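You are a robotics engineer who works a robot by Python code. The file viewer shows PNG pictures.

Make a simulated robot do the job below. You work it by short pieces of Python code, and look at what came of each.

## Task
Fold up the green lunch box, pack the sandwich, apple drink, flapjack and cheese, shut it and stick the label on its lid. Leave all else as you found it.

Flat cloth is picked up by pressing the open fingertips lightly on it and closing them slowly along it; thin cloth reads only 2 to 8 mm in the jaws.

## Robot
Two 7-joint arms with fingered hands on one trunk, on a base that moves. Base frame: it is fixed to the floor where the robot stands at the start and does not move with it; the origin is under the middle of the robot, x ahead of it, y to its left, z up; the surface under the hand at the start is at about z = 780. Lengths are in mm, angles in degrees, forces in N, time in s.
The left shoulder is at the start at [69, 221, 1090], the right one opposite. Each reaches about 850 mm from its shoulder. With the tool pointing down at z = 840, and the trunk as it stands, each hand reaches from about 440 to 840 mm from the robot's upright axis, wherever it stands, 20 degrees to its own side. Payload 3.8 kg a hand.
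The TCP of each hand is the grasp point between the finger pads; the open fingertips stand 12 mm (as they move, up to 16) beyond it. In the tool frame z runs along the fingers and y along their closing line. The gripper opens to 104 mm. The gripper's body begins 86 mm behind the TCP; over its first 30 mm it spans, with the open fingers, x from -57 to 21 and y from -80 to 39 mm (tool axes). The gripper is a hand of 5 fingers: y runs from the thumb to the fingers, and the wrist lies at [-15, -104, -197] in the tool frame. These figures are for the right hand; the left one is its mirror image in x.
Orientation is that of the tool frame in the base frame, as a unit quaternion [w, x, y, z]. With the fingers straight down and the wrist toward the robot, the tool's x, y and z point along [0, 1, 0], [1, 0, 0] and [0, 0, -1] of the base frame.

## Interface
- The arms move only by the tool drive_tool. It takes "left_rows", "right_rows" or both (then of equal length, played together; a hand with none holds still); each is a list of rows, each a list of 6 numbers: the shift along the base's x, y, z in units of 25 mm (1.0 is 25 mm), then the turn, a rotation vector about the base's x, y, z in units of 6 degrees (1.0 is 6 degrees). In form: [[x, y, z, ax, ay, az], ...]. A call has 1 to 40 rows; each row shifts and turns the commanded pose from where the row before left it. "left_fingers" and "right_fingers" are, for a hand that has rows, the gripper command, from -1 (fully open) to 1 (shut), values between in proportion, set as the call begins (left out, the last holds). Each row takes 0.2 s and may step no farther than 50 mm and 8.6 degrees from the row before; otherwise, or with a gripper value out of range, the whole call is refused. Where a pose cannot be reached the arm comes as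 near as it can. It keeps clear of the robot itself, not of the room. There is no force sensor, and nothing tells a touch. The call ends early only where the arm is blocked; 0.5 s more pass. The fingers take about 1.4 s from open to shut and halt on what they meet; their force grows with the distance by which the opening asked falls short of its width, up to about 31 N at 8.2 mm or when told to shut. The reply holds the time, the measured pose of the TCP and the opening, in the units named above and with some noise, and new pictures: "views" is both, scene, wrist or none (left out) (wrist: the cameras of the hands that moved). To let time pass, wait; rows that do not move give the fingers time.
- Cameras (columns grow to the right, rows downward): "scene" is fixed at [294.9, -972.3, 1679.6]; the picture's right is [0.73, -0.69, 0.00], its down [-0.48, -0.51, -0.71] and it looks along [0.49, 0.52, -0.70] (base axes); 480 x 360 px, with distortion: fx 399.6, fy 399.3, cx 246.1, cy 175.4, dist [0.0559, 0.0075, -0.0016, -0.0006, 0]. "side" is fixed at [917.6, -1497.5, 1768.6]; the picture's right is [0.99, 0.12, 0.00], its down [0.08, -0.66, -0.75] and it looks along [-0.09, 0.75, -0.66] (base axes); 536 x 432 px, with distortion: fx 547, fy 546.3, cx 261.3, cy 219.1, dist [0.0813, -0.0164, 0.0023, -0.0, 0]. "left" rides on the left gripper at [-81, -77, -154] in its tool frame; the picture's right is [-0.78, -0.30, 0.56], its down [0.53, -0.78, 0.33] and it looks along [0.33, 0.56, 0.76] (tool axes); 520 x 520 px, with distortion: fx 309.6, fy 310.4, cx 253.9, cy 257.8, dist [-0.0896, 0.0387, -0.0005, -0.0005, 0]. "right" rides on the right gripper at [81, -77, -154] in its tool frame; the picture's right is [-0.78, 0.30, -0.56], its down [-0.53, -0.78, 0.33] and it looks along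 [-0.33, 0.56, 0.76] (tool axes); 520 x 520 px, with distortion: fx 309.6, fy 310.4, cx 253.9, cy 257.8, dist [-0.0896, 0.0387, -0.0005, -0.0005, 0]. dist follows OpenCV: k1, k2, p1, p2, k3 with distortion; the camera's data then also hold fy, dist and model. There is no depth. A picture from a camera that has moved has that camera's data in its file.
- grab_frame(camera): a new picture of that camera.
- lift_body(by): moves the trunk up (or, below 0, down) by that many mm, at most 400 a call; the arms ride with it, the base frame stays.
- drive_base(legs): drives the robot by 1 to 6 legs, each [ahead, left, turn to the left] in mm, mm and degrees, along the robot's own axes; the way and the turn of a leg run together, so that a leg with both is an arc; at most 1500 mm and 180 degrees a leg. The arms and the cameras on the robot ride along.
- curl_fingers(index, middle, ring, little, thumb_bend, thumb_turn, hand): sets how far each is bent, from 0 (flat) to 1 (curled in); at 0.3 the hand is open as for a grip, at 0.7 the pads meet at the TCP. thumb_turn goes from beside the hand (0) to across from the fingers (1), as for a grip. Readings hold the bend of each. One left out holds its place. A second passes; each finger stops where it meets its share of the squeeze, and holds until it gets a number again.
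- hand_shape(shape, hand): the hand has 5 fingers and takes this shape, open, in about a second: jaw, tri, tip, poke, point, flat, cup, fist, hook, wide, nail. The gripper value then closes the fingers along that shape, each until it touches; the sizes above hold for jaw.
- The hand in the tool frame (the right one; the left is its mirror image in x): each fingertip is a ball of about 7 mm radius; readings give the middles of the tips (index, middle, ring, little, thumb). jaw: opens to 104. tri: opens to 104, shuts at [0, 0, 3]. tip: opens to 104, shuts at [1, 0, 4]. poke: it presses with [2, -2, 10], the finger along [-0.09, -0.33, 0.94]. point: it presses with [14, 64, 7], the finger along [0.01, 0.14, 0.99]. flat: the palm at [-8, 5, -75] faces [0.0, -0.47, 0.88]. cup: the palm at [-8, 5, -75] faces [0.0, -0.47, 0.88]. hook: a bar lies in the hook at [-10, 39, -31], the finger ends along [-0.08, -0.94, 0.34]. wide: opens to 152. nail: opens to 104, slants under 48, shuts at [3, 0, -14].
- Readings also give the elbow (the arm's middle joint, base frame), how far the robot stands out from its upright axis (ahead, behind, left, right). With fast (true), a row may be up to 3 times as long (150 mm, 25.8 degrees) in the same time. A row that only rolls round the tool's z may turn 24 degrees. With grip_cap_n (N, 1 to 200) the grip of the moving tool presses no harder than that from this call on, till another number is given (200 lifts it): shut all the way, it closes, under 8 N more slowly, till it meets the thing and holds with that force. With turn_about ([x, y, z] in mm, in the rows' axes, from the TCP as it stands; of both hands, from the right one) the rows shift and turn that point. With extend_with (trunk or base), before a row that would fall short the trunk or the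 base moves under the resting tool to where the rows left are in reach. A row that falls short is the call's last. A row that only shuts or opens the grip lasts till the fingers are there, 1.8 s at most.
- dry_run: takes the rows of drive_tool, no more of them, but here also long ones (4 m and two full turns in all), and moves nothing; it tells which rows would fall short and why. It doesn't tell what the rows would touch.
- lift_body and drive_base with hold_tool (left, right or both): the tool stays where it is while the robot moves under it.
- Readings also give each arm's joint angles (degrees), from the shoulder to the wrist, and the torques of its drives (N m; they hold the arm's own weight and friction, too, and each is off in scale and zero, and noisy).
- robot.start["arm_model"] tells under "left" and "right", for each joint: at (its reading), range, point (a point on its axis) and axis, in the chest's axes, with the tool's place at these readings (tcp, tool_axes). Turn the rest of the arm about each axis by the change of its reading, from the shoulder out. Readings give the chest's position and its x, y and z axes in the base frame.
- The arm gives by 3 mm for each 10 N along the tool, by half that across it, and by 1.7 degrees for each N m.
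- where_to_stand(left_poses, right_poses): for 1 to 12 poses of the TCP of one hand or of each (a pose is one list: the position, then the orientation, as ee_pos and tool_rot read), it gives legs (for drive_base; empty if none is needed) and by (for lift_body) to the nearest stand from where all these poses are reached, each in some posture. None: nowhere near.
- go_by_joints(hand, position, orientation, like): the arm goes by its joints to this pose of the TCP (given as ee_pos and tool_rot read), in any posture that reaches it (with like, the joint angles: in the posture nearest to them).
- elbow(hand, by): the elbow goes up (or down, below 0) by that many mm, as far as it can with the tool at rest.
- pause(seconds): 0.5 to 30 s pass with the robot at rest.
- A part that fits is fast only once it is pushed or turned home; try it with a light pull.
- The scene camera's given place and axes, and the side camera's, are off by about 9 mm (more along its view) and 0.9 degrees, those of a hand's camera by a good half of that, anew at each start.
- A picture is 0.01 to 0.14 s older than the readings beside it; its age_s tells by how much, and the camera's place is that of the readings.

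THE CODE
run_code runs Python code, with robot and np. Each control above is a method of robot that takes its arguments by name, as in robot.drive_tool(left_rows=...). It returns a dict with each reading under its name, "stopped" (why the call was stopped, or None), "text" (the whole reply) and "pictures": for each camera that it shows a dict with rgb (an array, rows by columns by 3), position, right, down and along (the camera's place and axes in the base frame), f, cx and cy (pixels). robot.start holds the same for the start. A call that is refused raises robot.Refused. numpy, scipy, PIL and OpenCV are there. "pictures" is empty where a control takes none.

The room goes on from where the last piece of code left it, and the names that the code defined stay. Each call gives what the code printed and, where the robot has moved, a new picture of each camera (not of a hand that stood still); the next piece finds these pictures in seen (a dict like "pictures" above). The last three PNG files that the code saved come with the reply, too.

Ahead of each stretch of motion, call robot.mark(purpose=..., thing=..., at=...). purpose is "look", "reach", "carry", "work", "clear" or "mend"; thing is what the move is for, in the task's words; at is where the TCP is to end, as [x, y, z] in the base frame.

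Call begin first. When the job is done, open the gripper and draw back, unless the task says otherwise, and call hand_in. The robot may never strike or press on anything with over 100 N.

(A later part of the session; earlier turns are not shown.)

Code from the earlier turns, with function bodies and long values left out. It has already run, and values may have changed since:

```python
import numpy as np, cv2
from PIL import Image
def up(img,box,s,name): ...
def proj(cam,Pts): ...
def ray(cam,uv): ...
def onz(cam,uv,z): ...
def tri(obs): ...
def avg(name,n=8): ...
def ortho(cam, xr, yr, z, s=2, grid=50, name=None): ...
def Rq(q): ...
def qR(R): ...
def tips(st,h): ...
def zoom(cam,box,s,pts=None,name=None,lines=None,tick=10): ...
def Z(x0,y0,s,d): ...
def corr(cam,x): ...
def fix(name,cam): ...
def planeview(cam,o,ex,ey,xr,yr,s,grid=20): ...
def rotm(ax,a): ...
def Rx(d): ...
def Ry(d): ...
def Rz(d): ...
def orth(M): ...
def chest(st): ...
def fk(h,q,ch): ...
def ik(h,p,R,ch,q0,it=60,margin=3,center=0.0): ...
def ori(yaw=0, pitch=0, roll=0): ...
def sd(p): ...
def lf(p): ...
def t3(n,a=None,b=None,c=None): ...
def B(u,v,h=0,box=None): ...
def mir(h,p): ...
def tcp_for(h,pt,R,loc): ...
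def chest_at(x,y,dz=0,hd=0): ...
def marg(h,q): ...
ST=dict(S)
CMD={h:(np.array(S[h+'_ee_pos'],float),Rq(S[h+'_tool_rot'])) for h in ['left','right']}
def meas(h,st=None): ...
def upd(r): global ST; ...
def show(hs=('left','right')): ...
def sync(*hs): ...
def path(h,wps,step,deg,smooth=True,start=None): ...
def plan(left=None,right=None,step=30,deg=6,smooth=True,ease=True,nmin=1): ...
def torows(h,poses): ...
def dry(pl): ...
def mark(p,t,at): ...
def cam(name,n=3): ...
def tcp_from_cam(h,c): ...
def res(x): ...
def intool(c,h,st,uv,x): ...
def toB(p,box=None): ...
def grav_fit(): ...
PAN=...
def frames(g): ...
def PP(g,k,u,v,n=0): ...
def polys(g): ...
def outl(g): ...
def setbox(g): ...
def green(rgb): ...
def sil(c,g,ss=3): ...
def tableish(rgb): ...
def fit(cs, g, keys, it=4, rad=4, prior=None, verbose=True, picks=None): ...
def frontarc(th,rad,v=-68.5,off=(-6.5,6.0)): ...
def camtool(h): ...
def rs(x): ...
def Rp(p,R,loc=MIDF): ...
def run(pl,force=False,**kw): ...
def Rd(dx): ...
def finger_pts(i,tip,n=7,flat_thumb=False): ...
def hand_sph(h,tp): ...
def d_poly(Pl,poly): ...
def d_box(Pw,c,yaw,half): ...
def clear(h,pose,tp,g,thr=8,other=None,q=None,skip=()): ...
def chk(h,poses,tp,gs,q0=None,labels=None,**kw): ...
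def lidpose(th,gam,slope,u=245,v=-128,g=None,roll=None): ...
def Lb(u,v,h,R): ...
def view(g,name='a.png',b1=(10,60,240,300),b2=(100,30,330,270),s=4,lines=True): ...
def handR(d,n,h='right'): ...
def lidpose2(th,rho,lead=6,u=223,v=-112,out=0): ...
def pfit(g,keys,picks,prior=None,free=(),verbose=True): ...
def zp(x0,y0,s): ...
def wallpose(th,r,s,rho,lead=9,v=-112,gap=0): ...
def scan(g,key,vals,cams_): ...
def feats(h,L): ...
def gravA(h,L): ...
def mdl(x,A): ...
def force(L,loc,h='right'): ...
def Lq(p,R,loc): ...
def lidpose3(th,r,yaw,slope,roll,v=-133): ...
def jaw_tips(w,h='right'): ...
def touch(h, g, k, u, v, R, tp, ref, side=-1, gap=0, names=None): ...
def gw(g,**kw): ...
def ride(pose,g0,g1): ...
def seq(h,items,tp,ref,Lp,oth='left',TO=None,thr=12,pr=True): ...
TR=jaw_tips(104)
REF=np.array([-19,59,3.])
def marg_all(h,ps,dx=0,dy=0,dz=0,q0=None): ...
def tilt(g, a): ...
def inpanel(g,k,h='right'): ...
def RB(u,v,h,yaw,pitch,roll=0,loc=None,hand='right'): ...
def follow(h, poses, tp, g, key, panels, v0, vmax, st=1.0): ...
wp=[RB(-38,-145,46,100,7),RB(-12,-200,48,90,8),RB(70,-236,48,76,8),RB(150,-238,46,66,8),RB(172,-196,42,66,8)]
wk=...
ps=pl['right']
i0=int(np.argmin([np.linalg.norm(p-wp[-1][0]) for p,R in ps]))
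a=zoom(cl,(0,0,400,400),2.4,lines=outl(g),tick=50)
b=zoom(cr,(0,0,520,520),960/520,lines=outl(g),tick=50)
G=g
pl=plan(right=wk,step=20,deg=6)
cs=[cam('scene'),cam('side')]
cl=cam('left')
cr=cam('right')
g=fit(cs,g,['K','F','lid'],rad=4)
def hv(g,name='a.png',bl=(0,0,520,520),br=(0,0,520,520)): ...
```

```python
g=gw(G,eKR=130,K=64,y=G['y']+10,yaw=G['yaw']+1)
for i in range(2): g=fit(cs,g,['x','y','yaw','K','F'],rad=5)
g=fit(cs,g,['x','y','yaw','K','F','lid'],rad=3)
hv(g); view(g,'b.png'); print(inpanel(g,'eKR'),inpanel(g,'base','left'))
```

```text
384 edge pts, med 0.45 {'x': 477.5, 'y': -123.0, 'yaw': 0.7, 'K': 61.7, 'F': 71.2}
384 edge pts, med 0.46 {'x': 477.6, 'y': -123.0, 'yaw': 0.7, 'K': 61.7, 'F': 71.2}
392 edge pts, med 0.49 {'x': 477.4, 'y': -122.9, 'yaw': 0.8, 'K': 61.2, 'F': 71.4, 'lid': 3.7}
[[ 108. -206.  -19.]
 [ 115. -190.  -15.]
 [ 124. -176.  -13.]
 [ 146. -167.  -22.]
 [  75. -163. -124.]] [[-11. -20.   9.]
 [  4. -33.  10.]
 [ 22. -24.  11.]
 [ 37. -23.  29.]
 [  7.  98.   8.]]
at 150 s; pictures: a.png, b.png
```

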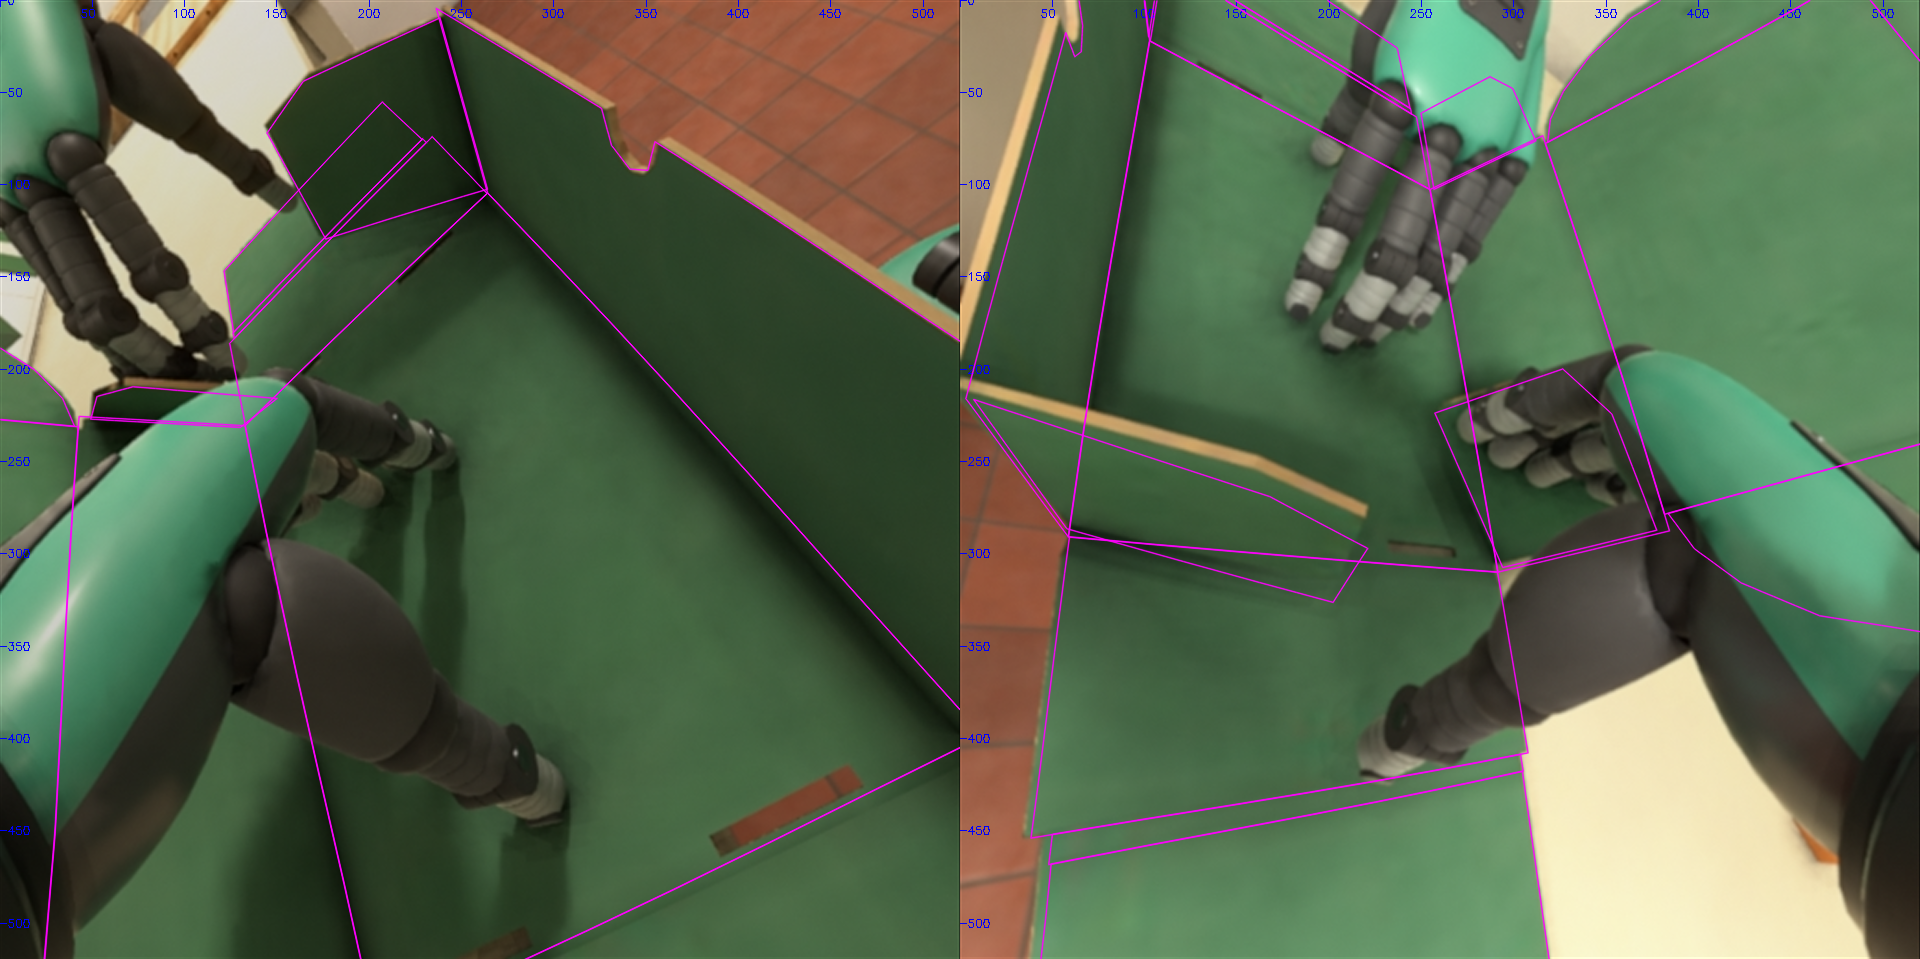

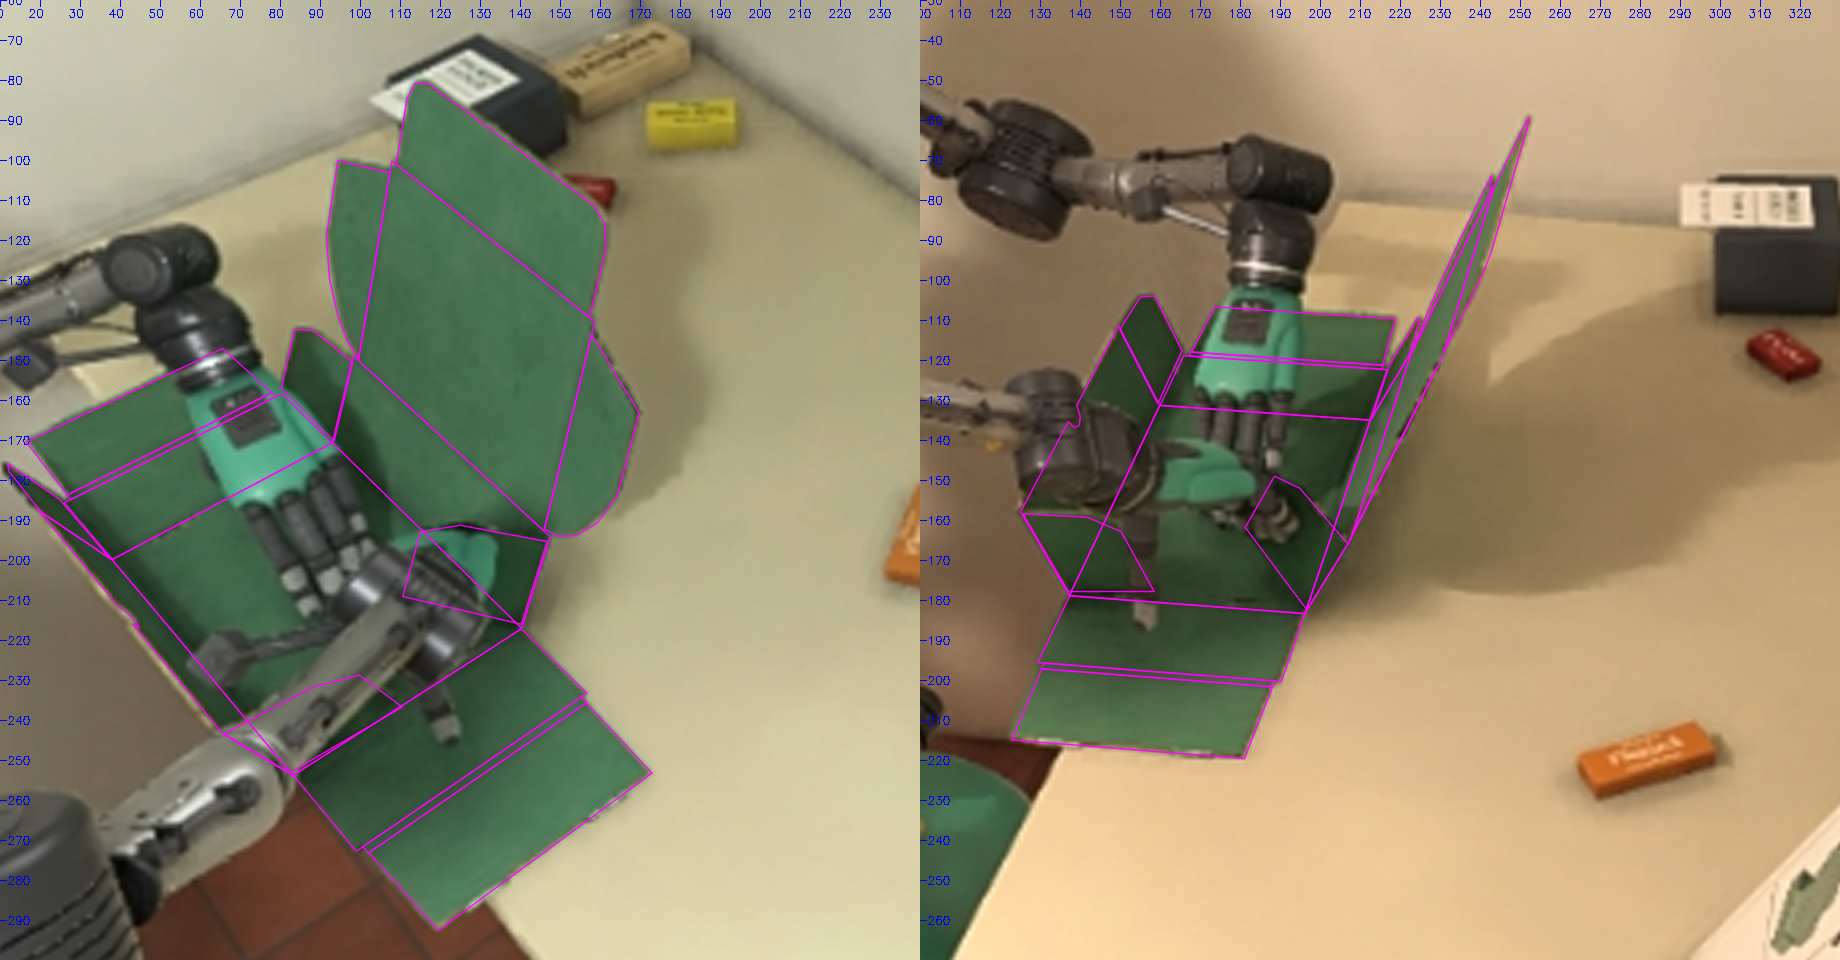

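```python
G=gw(g,eKR=74,eFR=77,K=60); setbox(G); by=G['yaw']
print('table edge u at v=-270:',toB([444+0.0367*(B(0,-270)[1]+138),B(0,-270)[1],780]).round(0))
MID=TR[1]
def ears(g):
    # ears as pushed by the side walls
    g=dict(g)
    for s,es in (('SR',('eFR','eKR')),('SL',('eFL','eKL'))):
        for e in es:
            w=g['F'] if e[1]=='F' else g['K']
            if g[e]>30: g[e]=max(g[e],np.degrees(np.arctan2(np.sin(np.radians(g[s])),np.cos(np.radians(g[s]))*np.cos(np.radians(w)))))
    return g
itS=[(ears(gw(G,SR=s,tR=k,IR=k)),'IR',u,-d,(y+by,p,0)) for s,k,u,d,y,p in [(0,0,-62,258,20,98),(15,2,-62,260,26,92),(30,3,-60,264,40,82),(50,3,-52,268,60,68),(70,3,-36,272,78,55),(90,4,-20,276,88,46)]]
def seq2(h,items,tp,ref,q0=None,**kw):
    ps,gs=seq(h,items,tp,ref,None,pr=False)
    oth='left' if h=='right' else 'right'
    chk(h,ps,tp,gs,q0=q0,labels=[str(i[4]) for i in items],thr=14,other=(oth,meas(oth),jaw_tips(104,oth)),**kw)
    for (p,R),g_,it in zip(ps,gs,items):
        Rk,tk=frames(g_)[it[1]]; print(toB(p+R@mir(h,ref)).round(0),((p+np.array(tp)@R.T-tk)@Rk)[:4].round(0).tolist(), toB(p+R@np.array(tp)[4]).round(0))
    return ps,gs
psS,gsS=seq2('right',itS,TR,MID,q0=[-12,8,-4,80,139,-92,-133])
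p0,R0_=psS[0]
wp=[RB(50,-140,54,66,8),RB(20,-225,70,58,16),RB(-90,-262,75,40,45),RB(-135,-266,20,26,78),(p0+[-36,0,-12],R0_),(p0+[0,0,-9],R0_)]
pl=plan(right=wp,step=34,deg=8); print(len(pl['right']))
print([clear('right',p,TR,G,thr=12) for p in pl['right']]); dry(pl)
```

```text
table edge u at v=-270: [ -46. -269.    1.]
(20.758461354068498, 98, 0) ok m13(j2) IR/mid6:1 table/ring8:6
(26.758461354068498, 92, 0) ok m12(j2) IR/idx8:0
(40.758461354068494, 82, 0) ok m20(j2) IR/idx8:0
(60.758461354068494, 68, 0) ok m32(j6) IR/idx8:0
(78.7584613540685, 55, 0) ok m27(j6) IR/idx8:0
(88.7584613540685, 46, 0) ok m27(j6) IR/mid8:0
[ -62. -258.  -12.] [[-68.0, -243.0, -14.0], [-62.0, -258.0, -13.0], [-59.0, -275.0, -13.0], [-72.0, -296.0, -18.0]] [ -53. -243. -129.]
[ -62. -259.   26.] [[-70.0, -246.0, -9.0], [-62.0, -260.0, -13.0], [-57.0, -276.0, -18.0], [-68.0, -296.0, -28.0]] [ -65. -248.  -92.]
[ -60. -252.   60.] [[-71.0, -254.0, -9.0], [-60.0, -264.0, -15.0], [-51.0, -276.0, -23.0], [-57.0, -297.0, -37.0]] [ -81. -256.  -56.]
[ -52. -226.  102.] [[-67.0, -264.0, -9.0], [-52.0, -268.0, -14.0], [-39.0, -275.0, -22.0], [-35.0, -293.0, -40.0]] [ -85. -261.   -6.]
[ -36. -184.  134.] [[-52.0, -271.0, -9.0], [-36.0, -272.0, -11.0], [-20.0, -275.0, -16.0], [-8.0, -290.0, -33.0]] [ -61. -249.   38.]
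[ -20. -131.  148.] [[-36.0, -276.0, -10.0], [-20.0, -276.0, -9.0], [-3.0, -278.0, -12.0], [12.0, -288.0, -30.0]] [ -34. -214.   64.]
18
['eKR/lit6:-4', 'eKR/mid8:-6', '', '', '', '', '', '', '', '', '', '', '', '', '', '', '', 'IR/mid6:9 table/ring8:6']
dry: every row is in reach
right fingertips at the last pose, as now bent (base frame): [[413.0, -368.0, 761.0], [421.0, -385.0, 762.0], [424.0, -401.0, 761.0], [413.0, -422.0, 755.0], [431.0, -369.0, 645.0]]
at 150 s; pictures: scene, side
```

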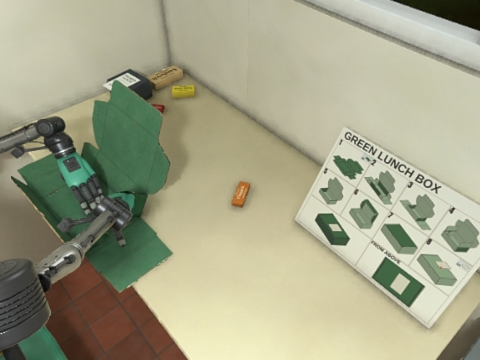

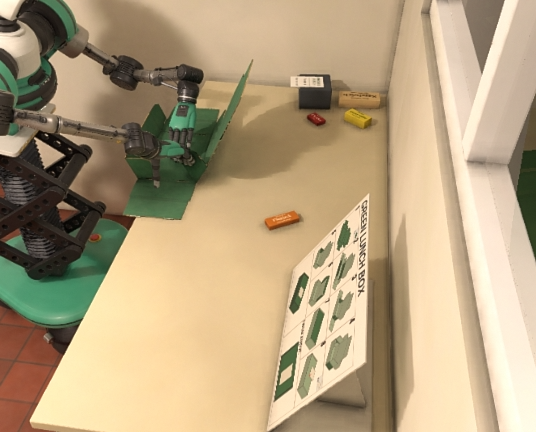

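```python
pl=plan(right=wp[:4],step=34,deg=8)
chk('right',pl['right'][-6:],TR,G,thr=25)
mark('reach','green lunch box',wp[-1][0]); run(pl)
show(['right','left']); print(force(ST,[0,0,0],'left')[0].round(1))
cs=[cam('scene'),cam('side')]; cl=cam('left'); cr=cam('right')
g=fit(cs,G,['x','y','yaw','K','F'],rad=4)
hv(g); view(g,'b.png'); print(inpanel(g,'base','left'))
```

```text
0 ok m15(j4) 
1 ok m19(j4) 
2 ok m21(j2) 
3 ok m16(j2) 
4 ok m12(j2) 
5 ok m11(j2) 
right tcp [ 327.8 -382.   744.4] err [ 4.  -1.4  2.2] rot err [-0.3 -0.3 -0.7] w 101.3 jaw bend [0.31, 0.3, 0.3, 0.32, 0.3, 0.97] 
   q [-27.0, -0.1, 22.1, 101.4, 146.8, -69.6, -132.0] tq [-1.16, 1.12, 2.24, 5.74, 0.75, -0.8, 0.05] elb [-116.0, -367.1, 847.3]
left tcp [476.6 -90.4 793.9] err [ 2.6 -6.5 10.6] rot err [-2.4 -0.7 -0.2] w 93.6 jaw bend [0.32, 0.31, 0.3, 0.32, 0.36, 0.97] 
   q [49.9, 22.9, -34.4, 92.5, 73.1, -90.0, -53.1] tq [5.8, 5.63, -0.09, -0.68, -2.35, -2.14, -0.05] elb [236.8, 183.3, 887.5]
[ -2.6   8.3 -19.4]
382 edge pts, med 0.27 {'x': 477.8, 'y': -122.3, 'yaw': 0.8, 'K': 60.4, 'F': 70.8}
[[-13. -25.  12.]
 [  4. -27.  11.]
 [ 21. -29.  14.]
 [ 36. -28.  32.]
 [  5.  89.  10.]]
at 156 s; pictures: scene, right, left, side, a.png, b.png
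```

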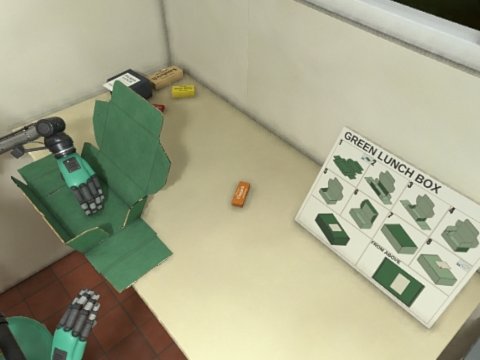

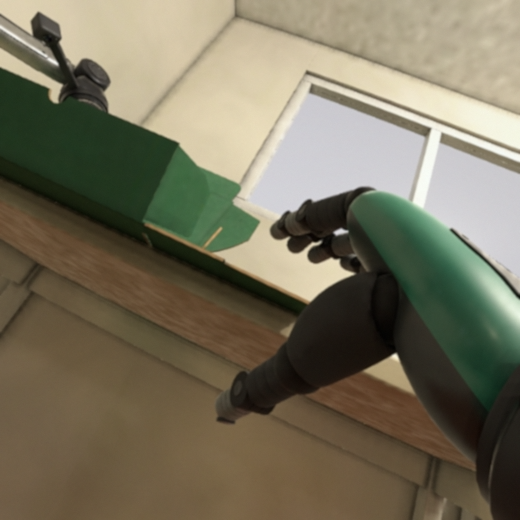

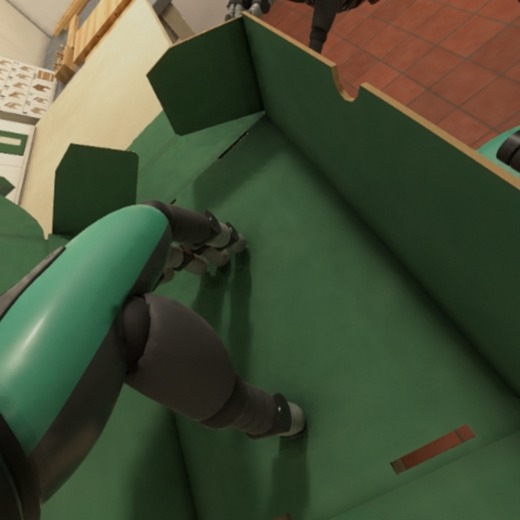

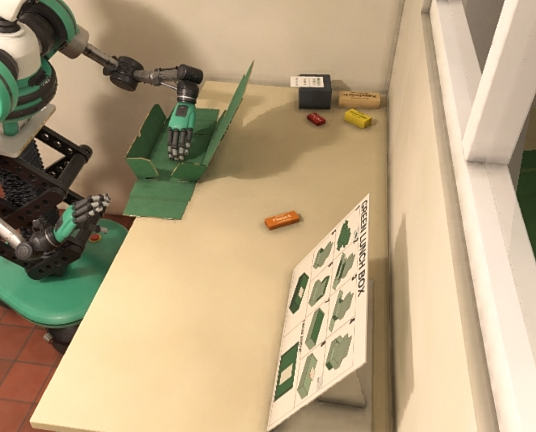

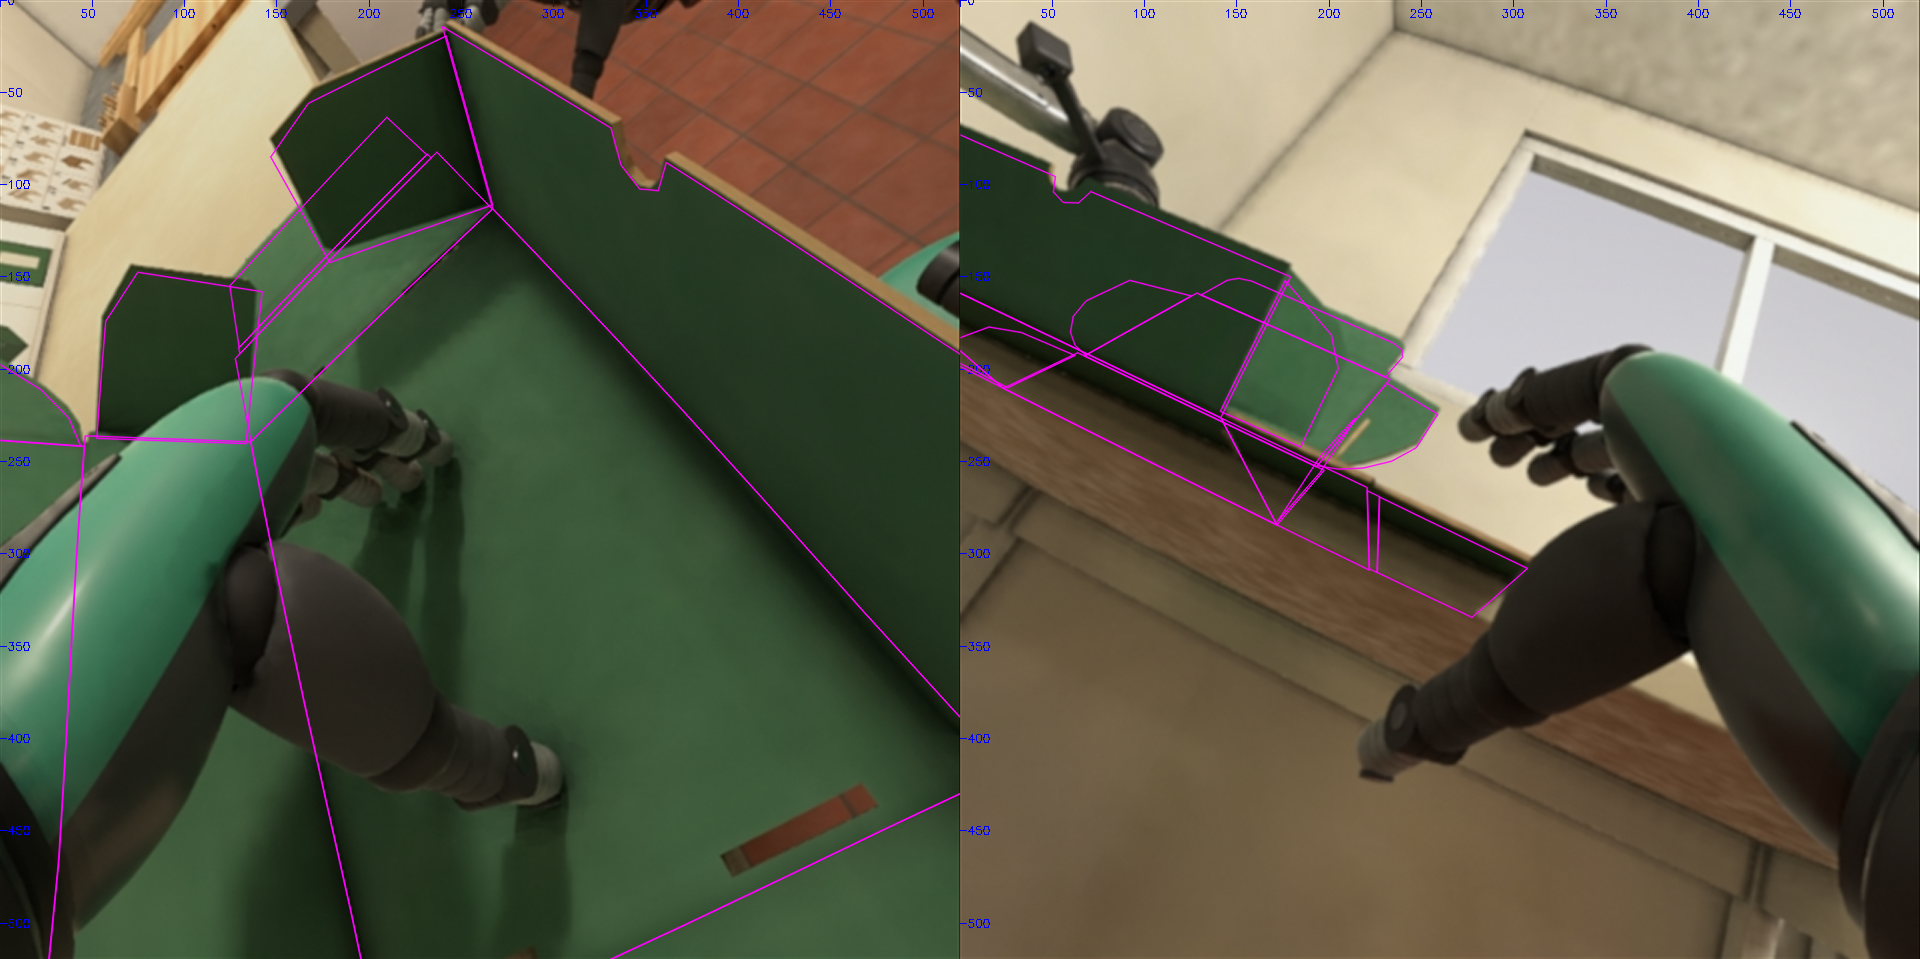

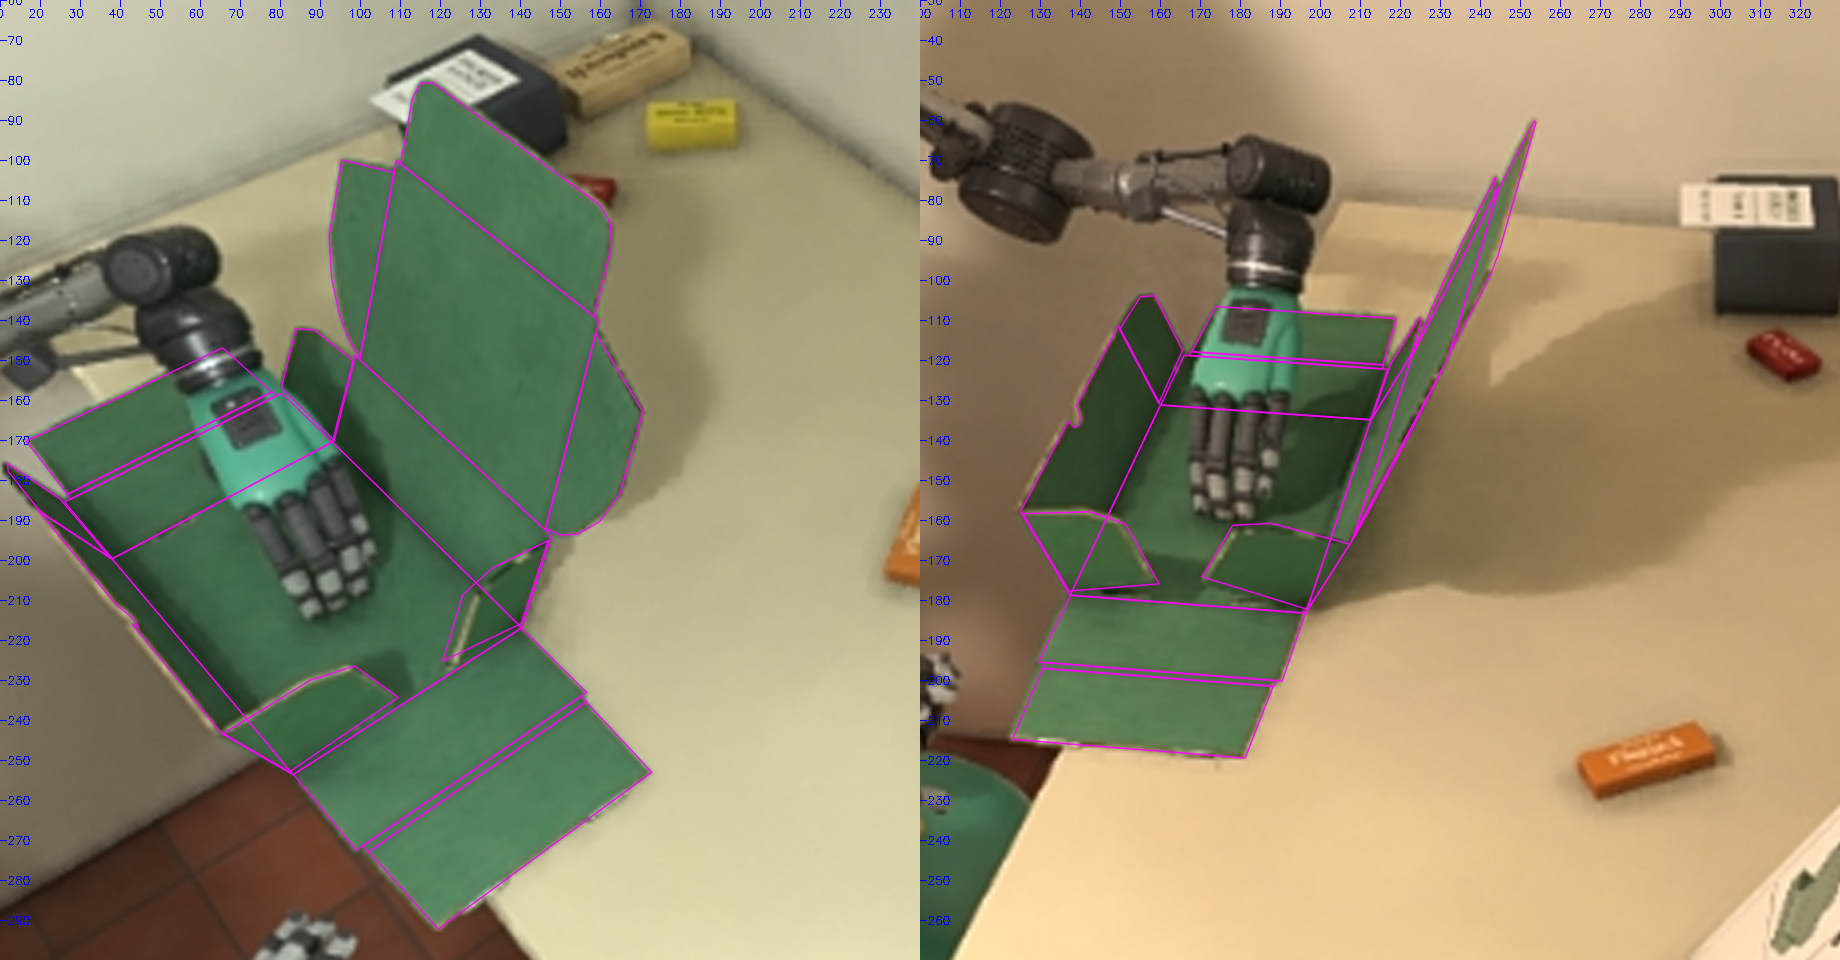

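```python
G=gw(g,eKR=69,eFR=75); setbox(G); by=G['yaw']
sync('right')
itS=[(ears(gw(G,SR=s,tR=k,IR=k)),'IR',u,-d,(y+by,p,0)) for s,k,u,d,y,p in [(0,0,-63,258,20,98),(15,2,-62,260,26,92),(30,3,-59,264,40,82),(50,3,-50,268,60,68),(70,3,-34,272,78,55),(90,4,-18,276,88,46)]]
psS,gsS=seq('right',itS,TR,MID,None,pr=False)
p0,R0_=psS[0]
pl=plan(right=[(p0+[-44,0,-8],ori(22+by,93)),(p0+[-16,0,-11],R0_),(p0+[0,0,-6],R0_)],left=[(CMD['left'][0]+[1,-6,0],CMD['left'][1])],step=26,deg=7)
print([clear('right',p,TR,G,thr=12) for p in pl['right']])
run(pl)
print(inpanel(G,'IR'))
mark('work','green lunch box',psS[-1][0])
pl=plan(right=psS[1:4],step=24,deg=7); run(pl)
show(['right','left']); print(force(ST,[0,0,0],'left')[0].round(1),force(ST,MID,'right')[0].round(1))
cs=[cam('scene'),cam('side')]; cl=cam('left'); cr=cam('right')
g=fit(cs,gw(G,SR=50,tR=3,IR=3),['x','y','yaw','K','F','SR'],rad=5)
hv(g); view(g,'b.png'); print(inpanel(g,'IR'))
```

```text
['', '', '', '', 'IR/mid7:11', 'IR/mid6:7 table/ring8:6']
[[ -71. -242.  -16.]
 [ -64. -259.  -16.]
 [ -61. -276.  -16.]
 [ -72. -296.  -23.]
 [ -54. -242. -133.]]
right tcp [ 407.  -369.1  828.4] err [-2.  -2.5  0. ] rot err [ 0.2  0.2 -0.2] w 103.3 jaw bend [0.3, 0.3, 0.3, 0.32, 0.3, 0.97] 
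   q [-7.3, 30.1, 15.1, 100.2, 139.9, -69.8, -98.2] tq [4.81, 5.98, 5.08, 5.67, 1.33, -0.28, 0.02] elb [-8.4, -508.0, 846.6]
left tcp [475.5 -91.1 792.2] err [ 0.5 -1.2  8.9] rot err [-1.9 -0.5 -0.2] w 95.0 jaw bend [0.32, 0.28, 0.3, 0.32, 0.35, 0.97] 
   q [50.2, 22.5, -34.8, 91.9, 72.7, -90.1, -52.9] tq [7.09, -0.53, -0.65, 1.12, -1.04, -0.03, 0.03] elb [240.3, 183.3, 888.9]
[ -0.4  -3.3 -18. ] [-0.5 -0.3  0.8]
375 edge pts, med 0.26 {'x': 479.6, 'y': -123.6, 'yaw': 1.0, 'K': 60.8, 'F': 69.6, 'SR': 49.5}
[[ -69. -264.   -8.]
 [ -55. -269.  -14.]
 [ -41. -277.  -23.]
 [ -37. -292.  -40.]
 [ -88. -198. -103.]]
at 164 s; pictures: scene, right, left, side, a.png, b.png
```

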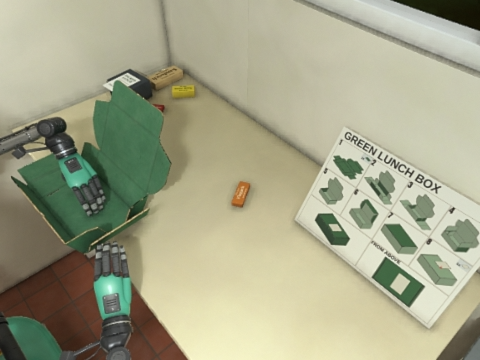

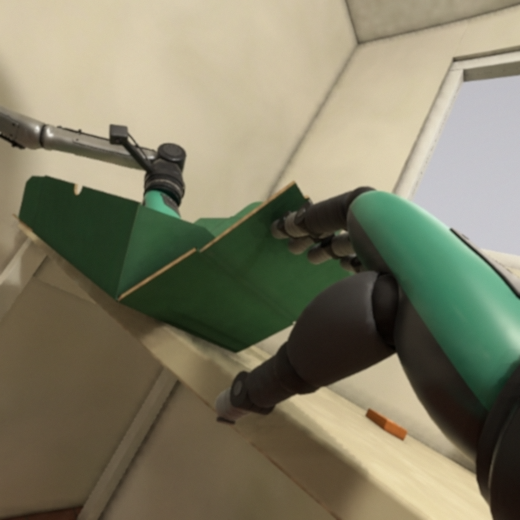

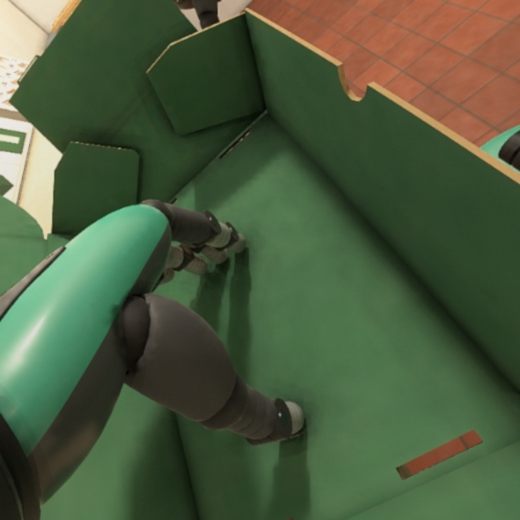

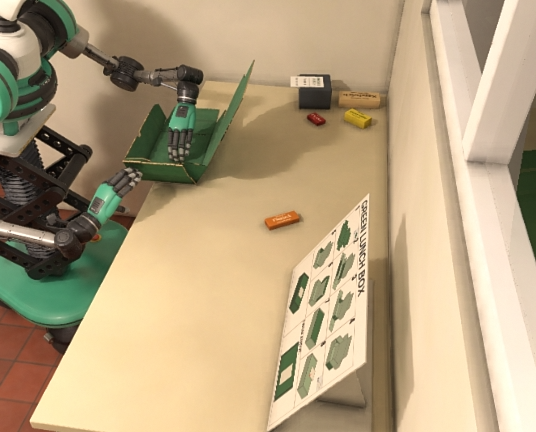

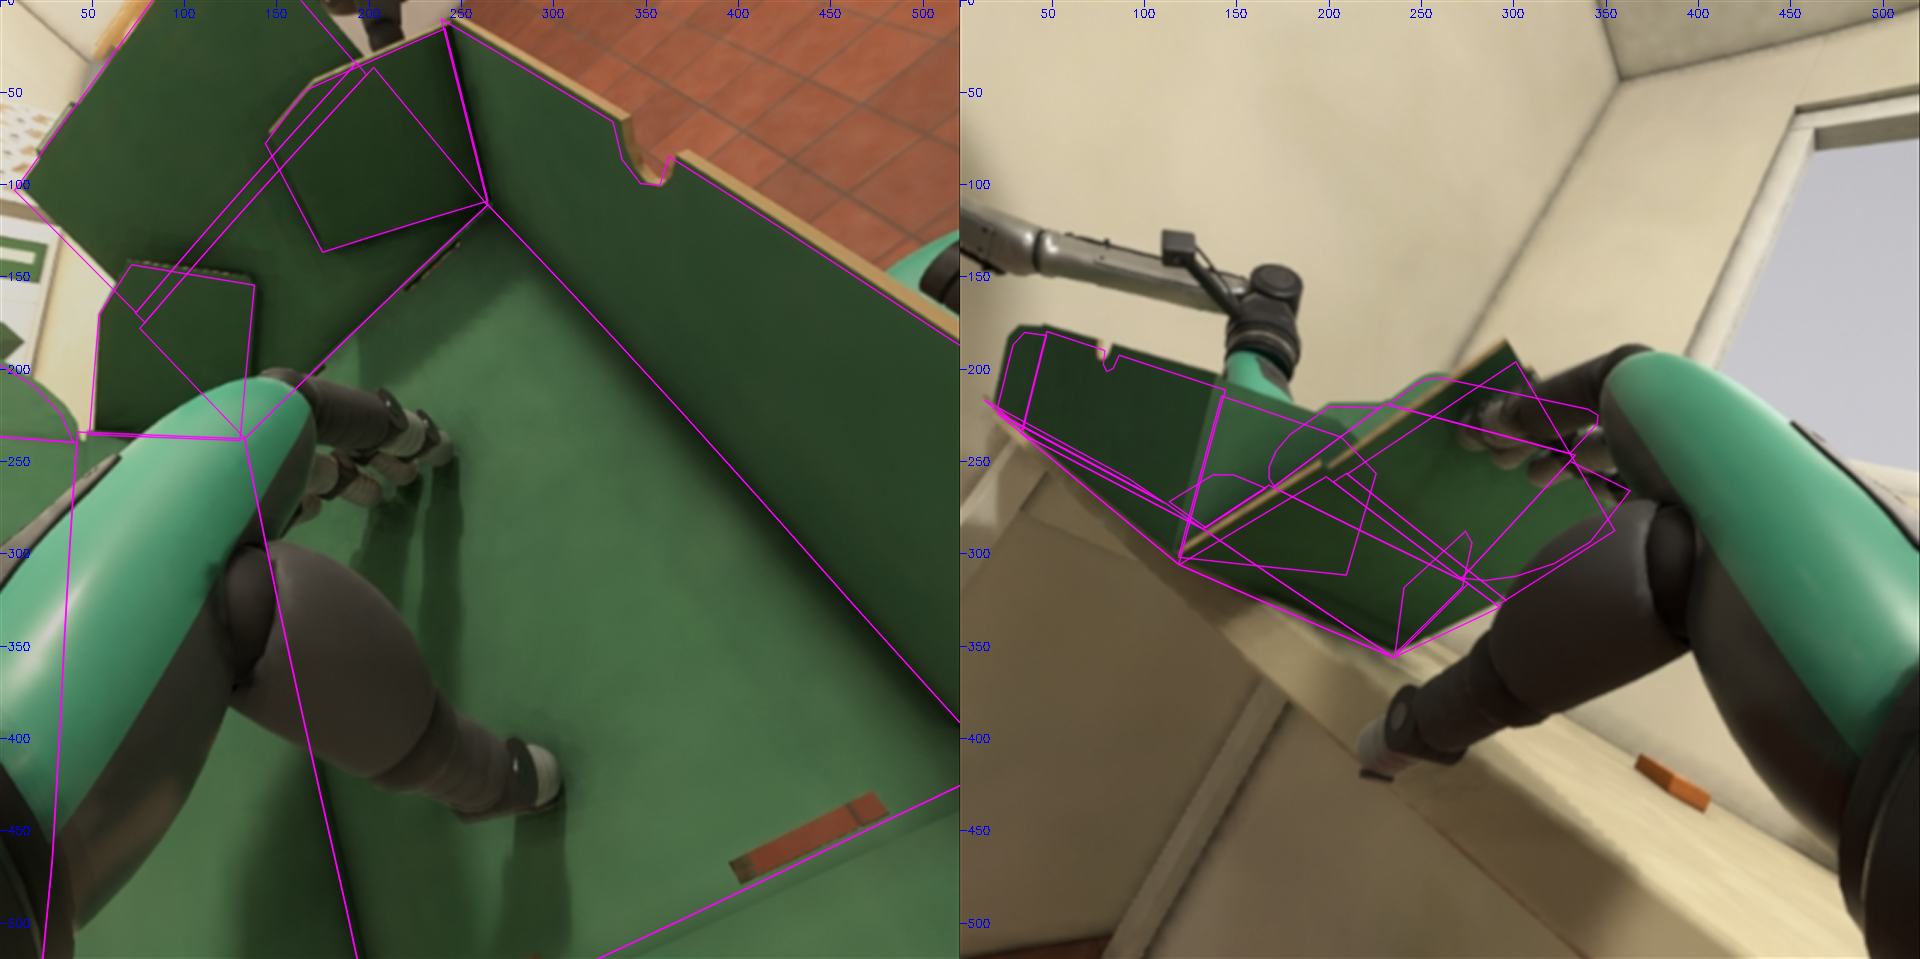

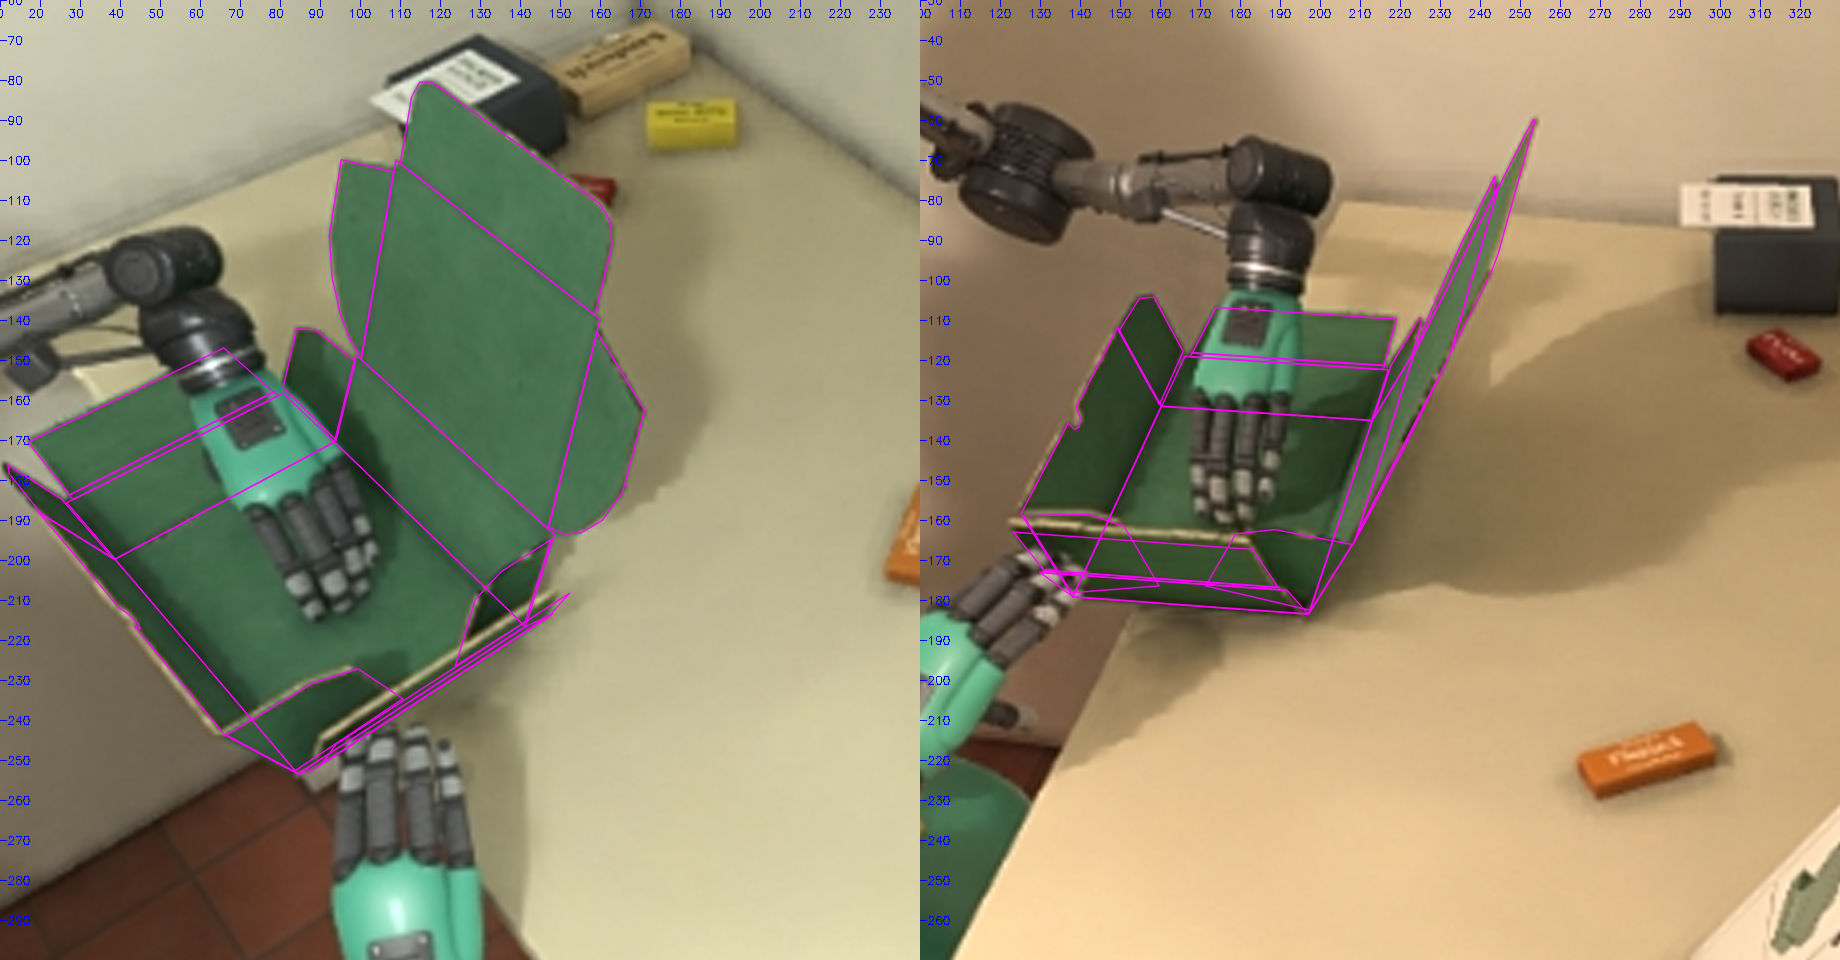

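```python
G=gw(g,SR=52); setbox(G); by=G['yaw']
itS=[(ears(gw(G,SR=s,tR=k,IR=k)),'IR',u,-d,(y+by,p,0)) for s,k,u,d,y,p in [(70,3,-36,272,78,55),(90,4,-20,275,88,48),(100,10,-10,277,90,46)]]
psS,gsS=seq2('right',itS,TR,MID)
pl=plan(right=psS,step=22,deg=7); run(pl)
show(['right']); print(force(ST,[0,0,0],'left')[0].round(1),force(ST,MID,'right')[0].round(1))
cs=[cam('scene'),cam('side')]; cl=cam('left'); cr=cam('right')
g=fit(cs,gsS[-1],['x','y','yaw','K','F'],rad=5)
hv(g); view(g,'b.png'); print(inpanel(g,'IR'))
```

```text
(79.01525527319966, 55, 0) ok m34(j6) IR/idx8:0
(89.01525527319966, 48, 0) ok m30(j6) IR/mid8:0
(91.01525527319966, 46, 0) ok m31(j6) IR/mid8:0
[ -36. -184.  134.] [[-52.0, -271.0, -9.0], [-36.0, -272.0, -11.0], [-20.0, -275.0, -16.0], [-8.0, -290.0, -33.0]] [ -61. -249.   38.]
[ -20. -131.  147.] [[-36.0, -275.0, -10.0], [-20.0, -275.0, -9.0], [-3.0, -277.0, -12.0], [12.0, -286.0, -30.0]] [ -34. -211.   61.]
[-10. -92. 143.] [[-26.0, -276.0, -10.0], [-10.0, -277.0, -9.0], [7.0, -278.0, -12.0], [23.0, -281.0, -32.0]] [ -21. -175.   59.]
right tcp [ 460.4 -262.2  884.9] err [-1.2 -2.6  2.6] rot err [0.4 0.4 0. ] w 103.3 jaw bend [0.3, 0.3, 0.3, 0.32, 0.3, 0.97] 
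   q [35.4, 40.9, -18.2, 92.2, 125.5, -77.6, -75.0] tq [11.92, 4.46, 6.11, 4.98, 1.1, 0.52, 0.0] elb [161.4, -542.5, 894.7]
[ -2.3   4.9 -17.2] [ 0.6  2.3 -0.3]
324 edge pts, med 0.49 {'x': 478.8, 'y': -124.5, 'yaw': 1.0, 'K': 60.7, 'F': 69.6}
[[ -27. -278.  -13.]
 [ -10. -278.  -13.]
 [   8. -280.  -16.]
 [  23. -280.  -33.]
 [ -22. -164.  -42.]]
at 170 s; pictures: scene, right, side, a.png, b.png
```

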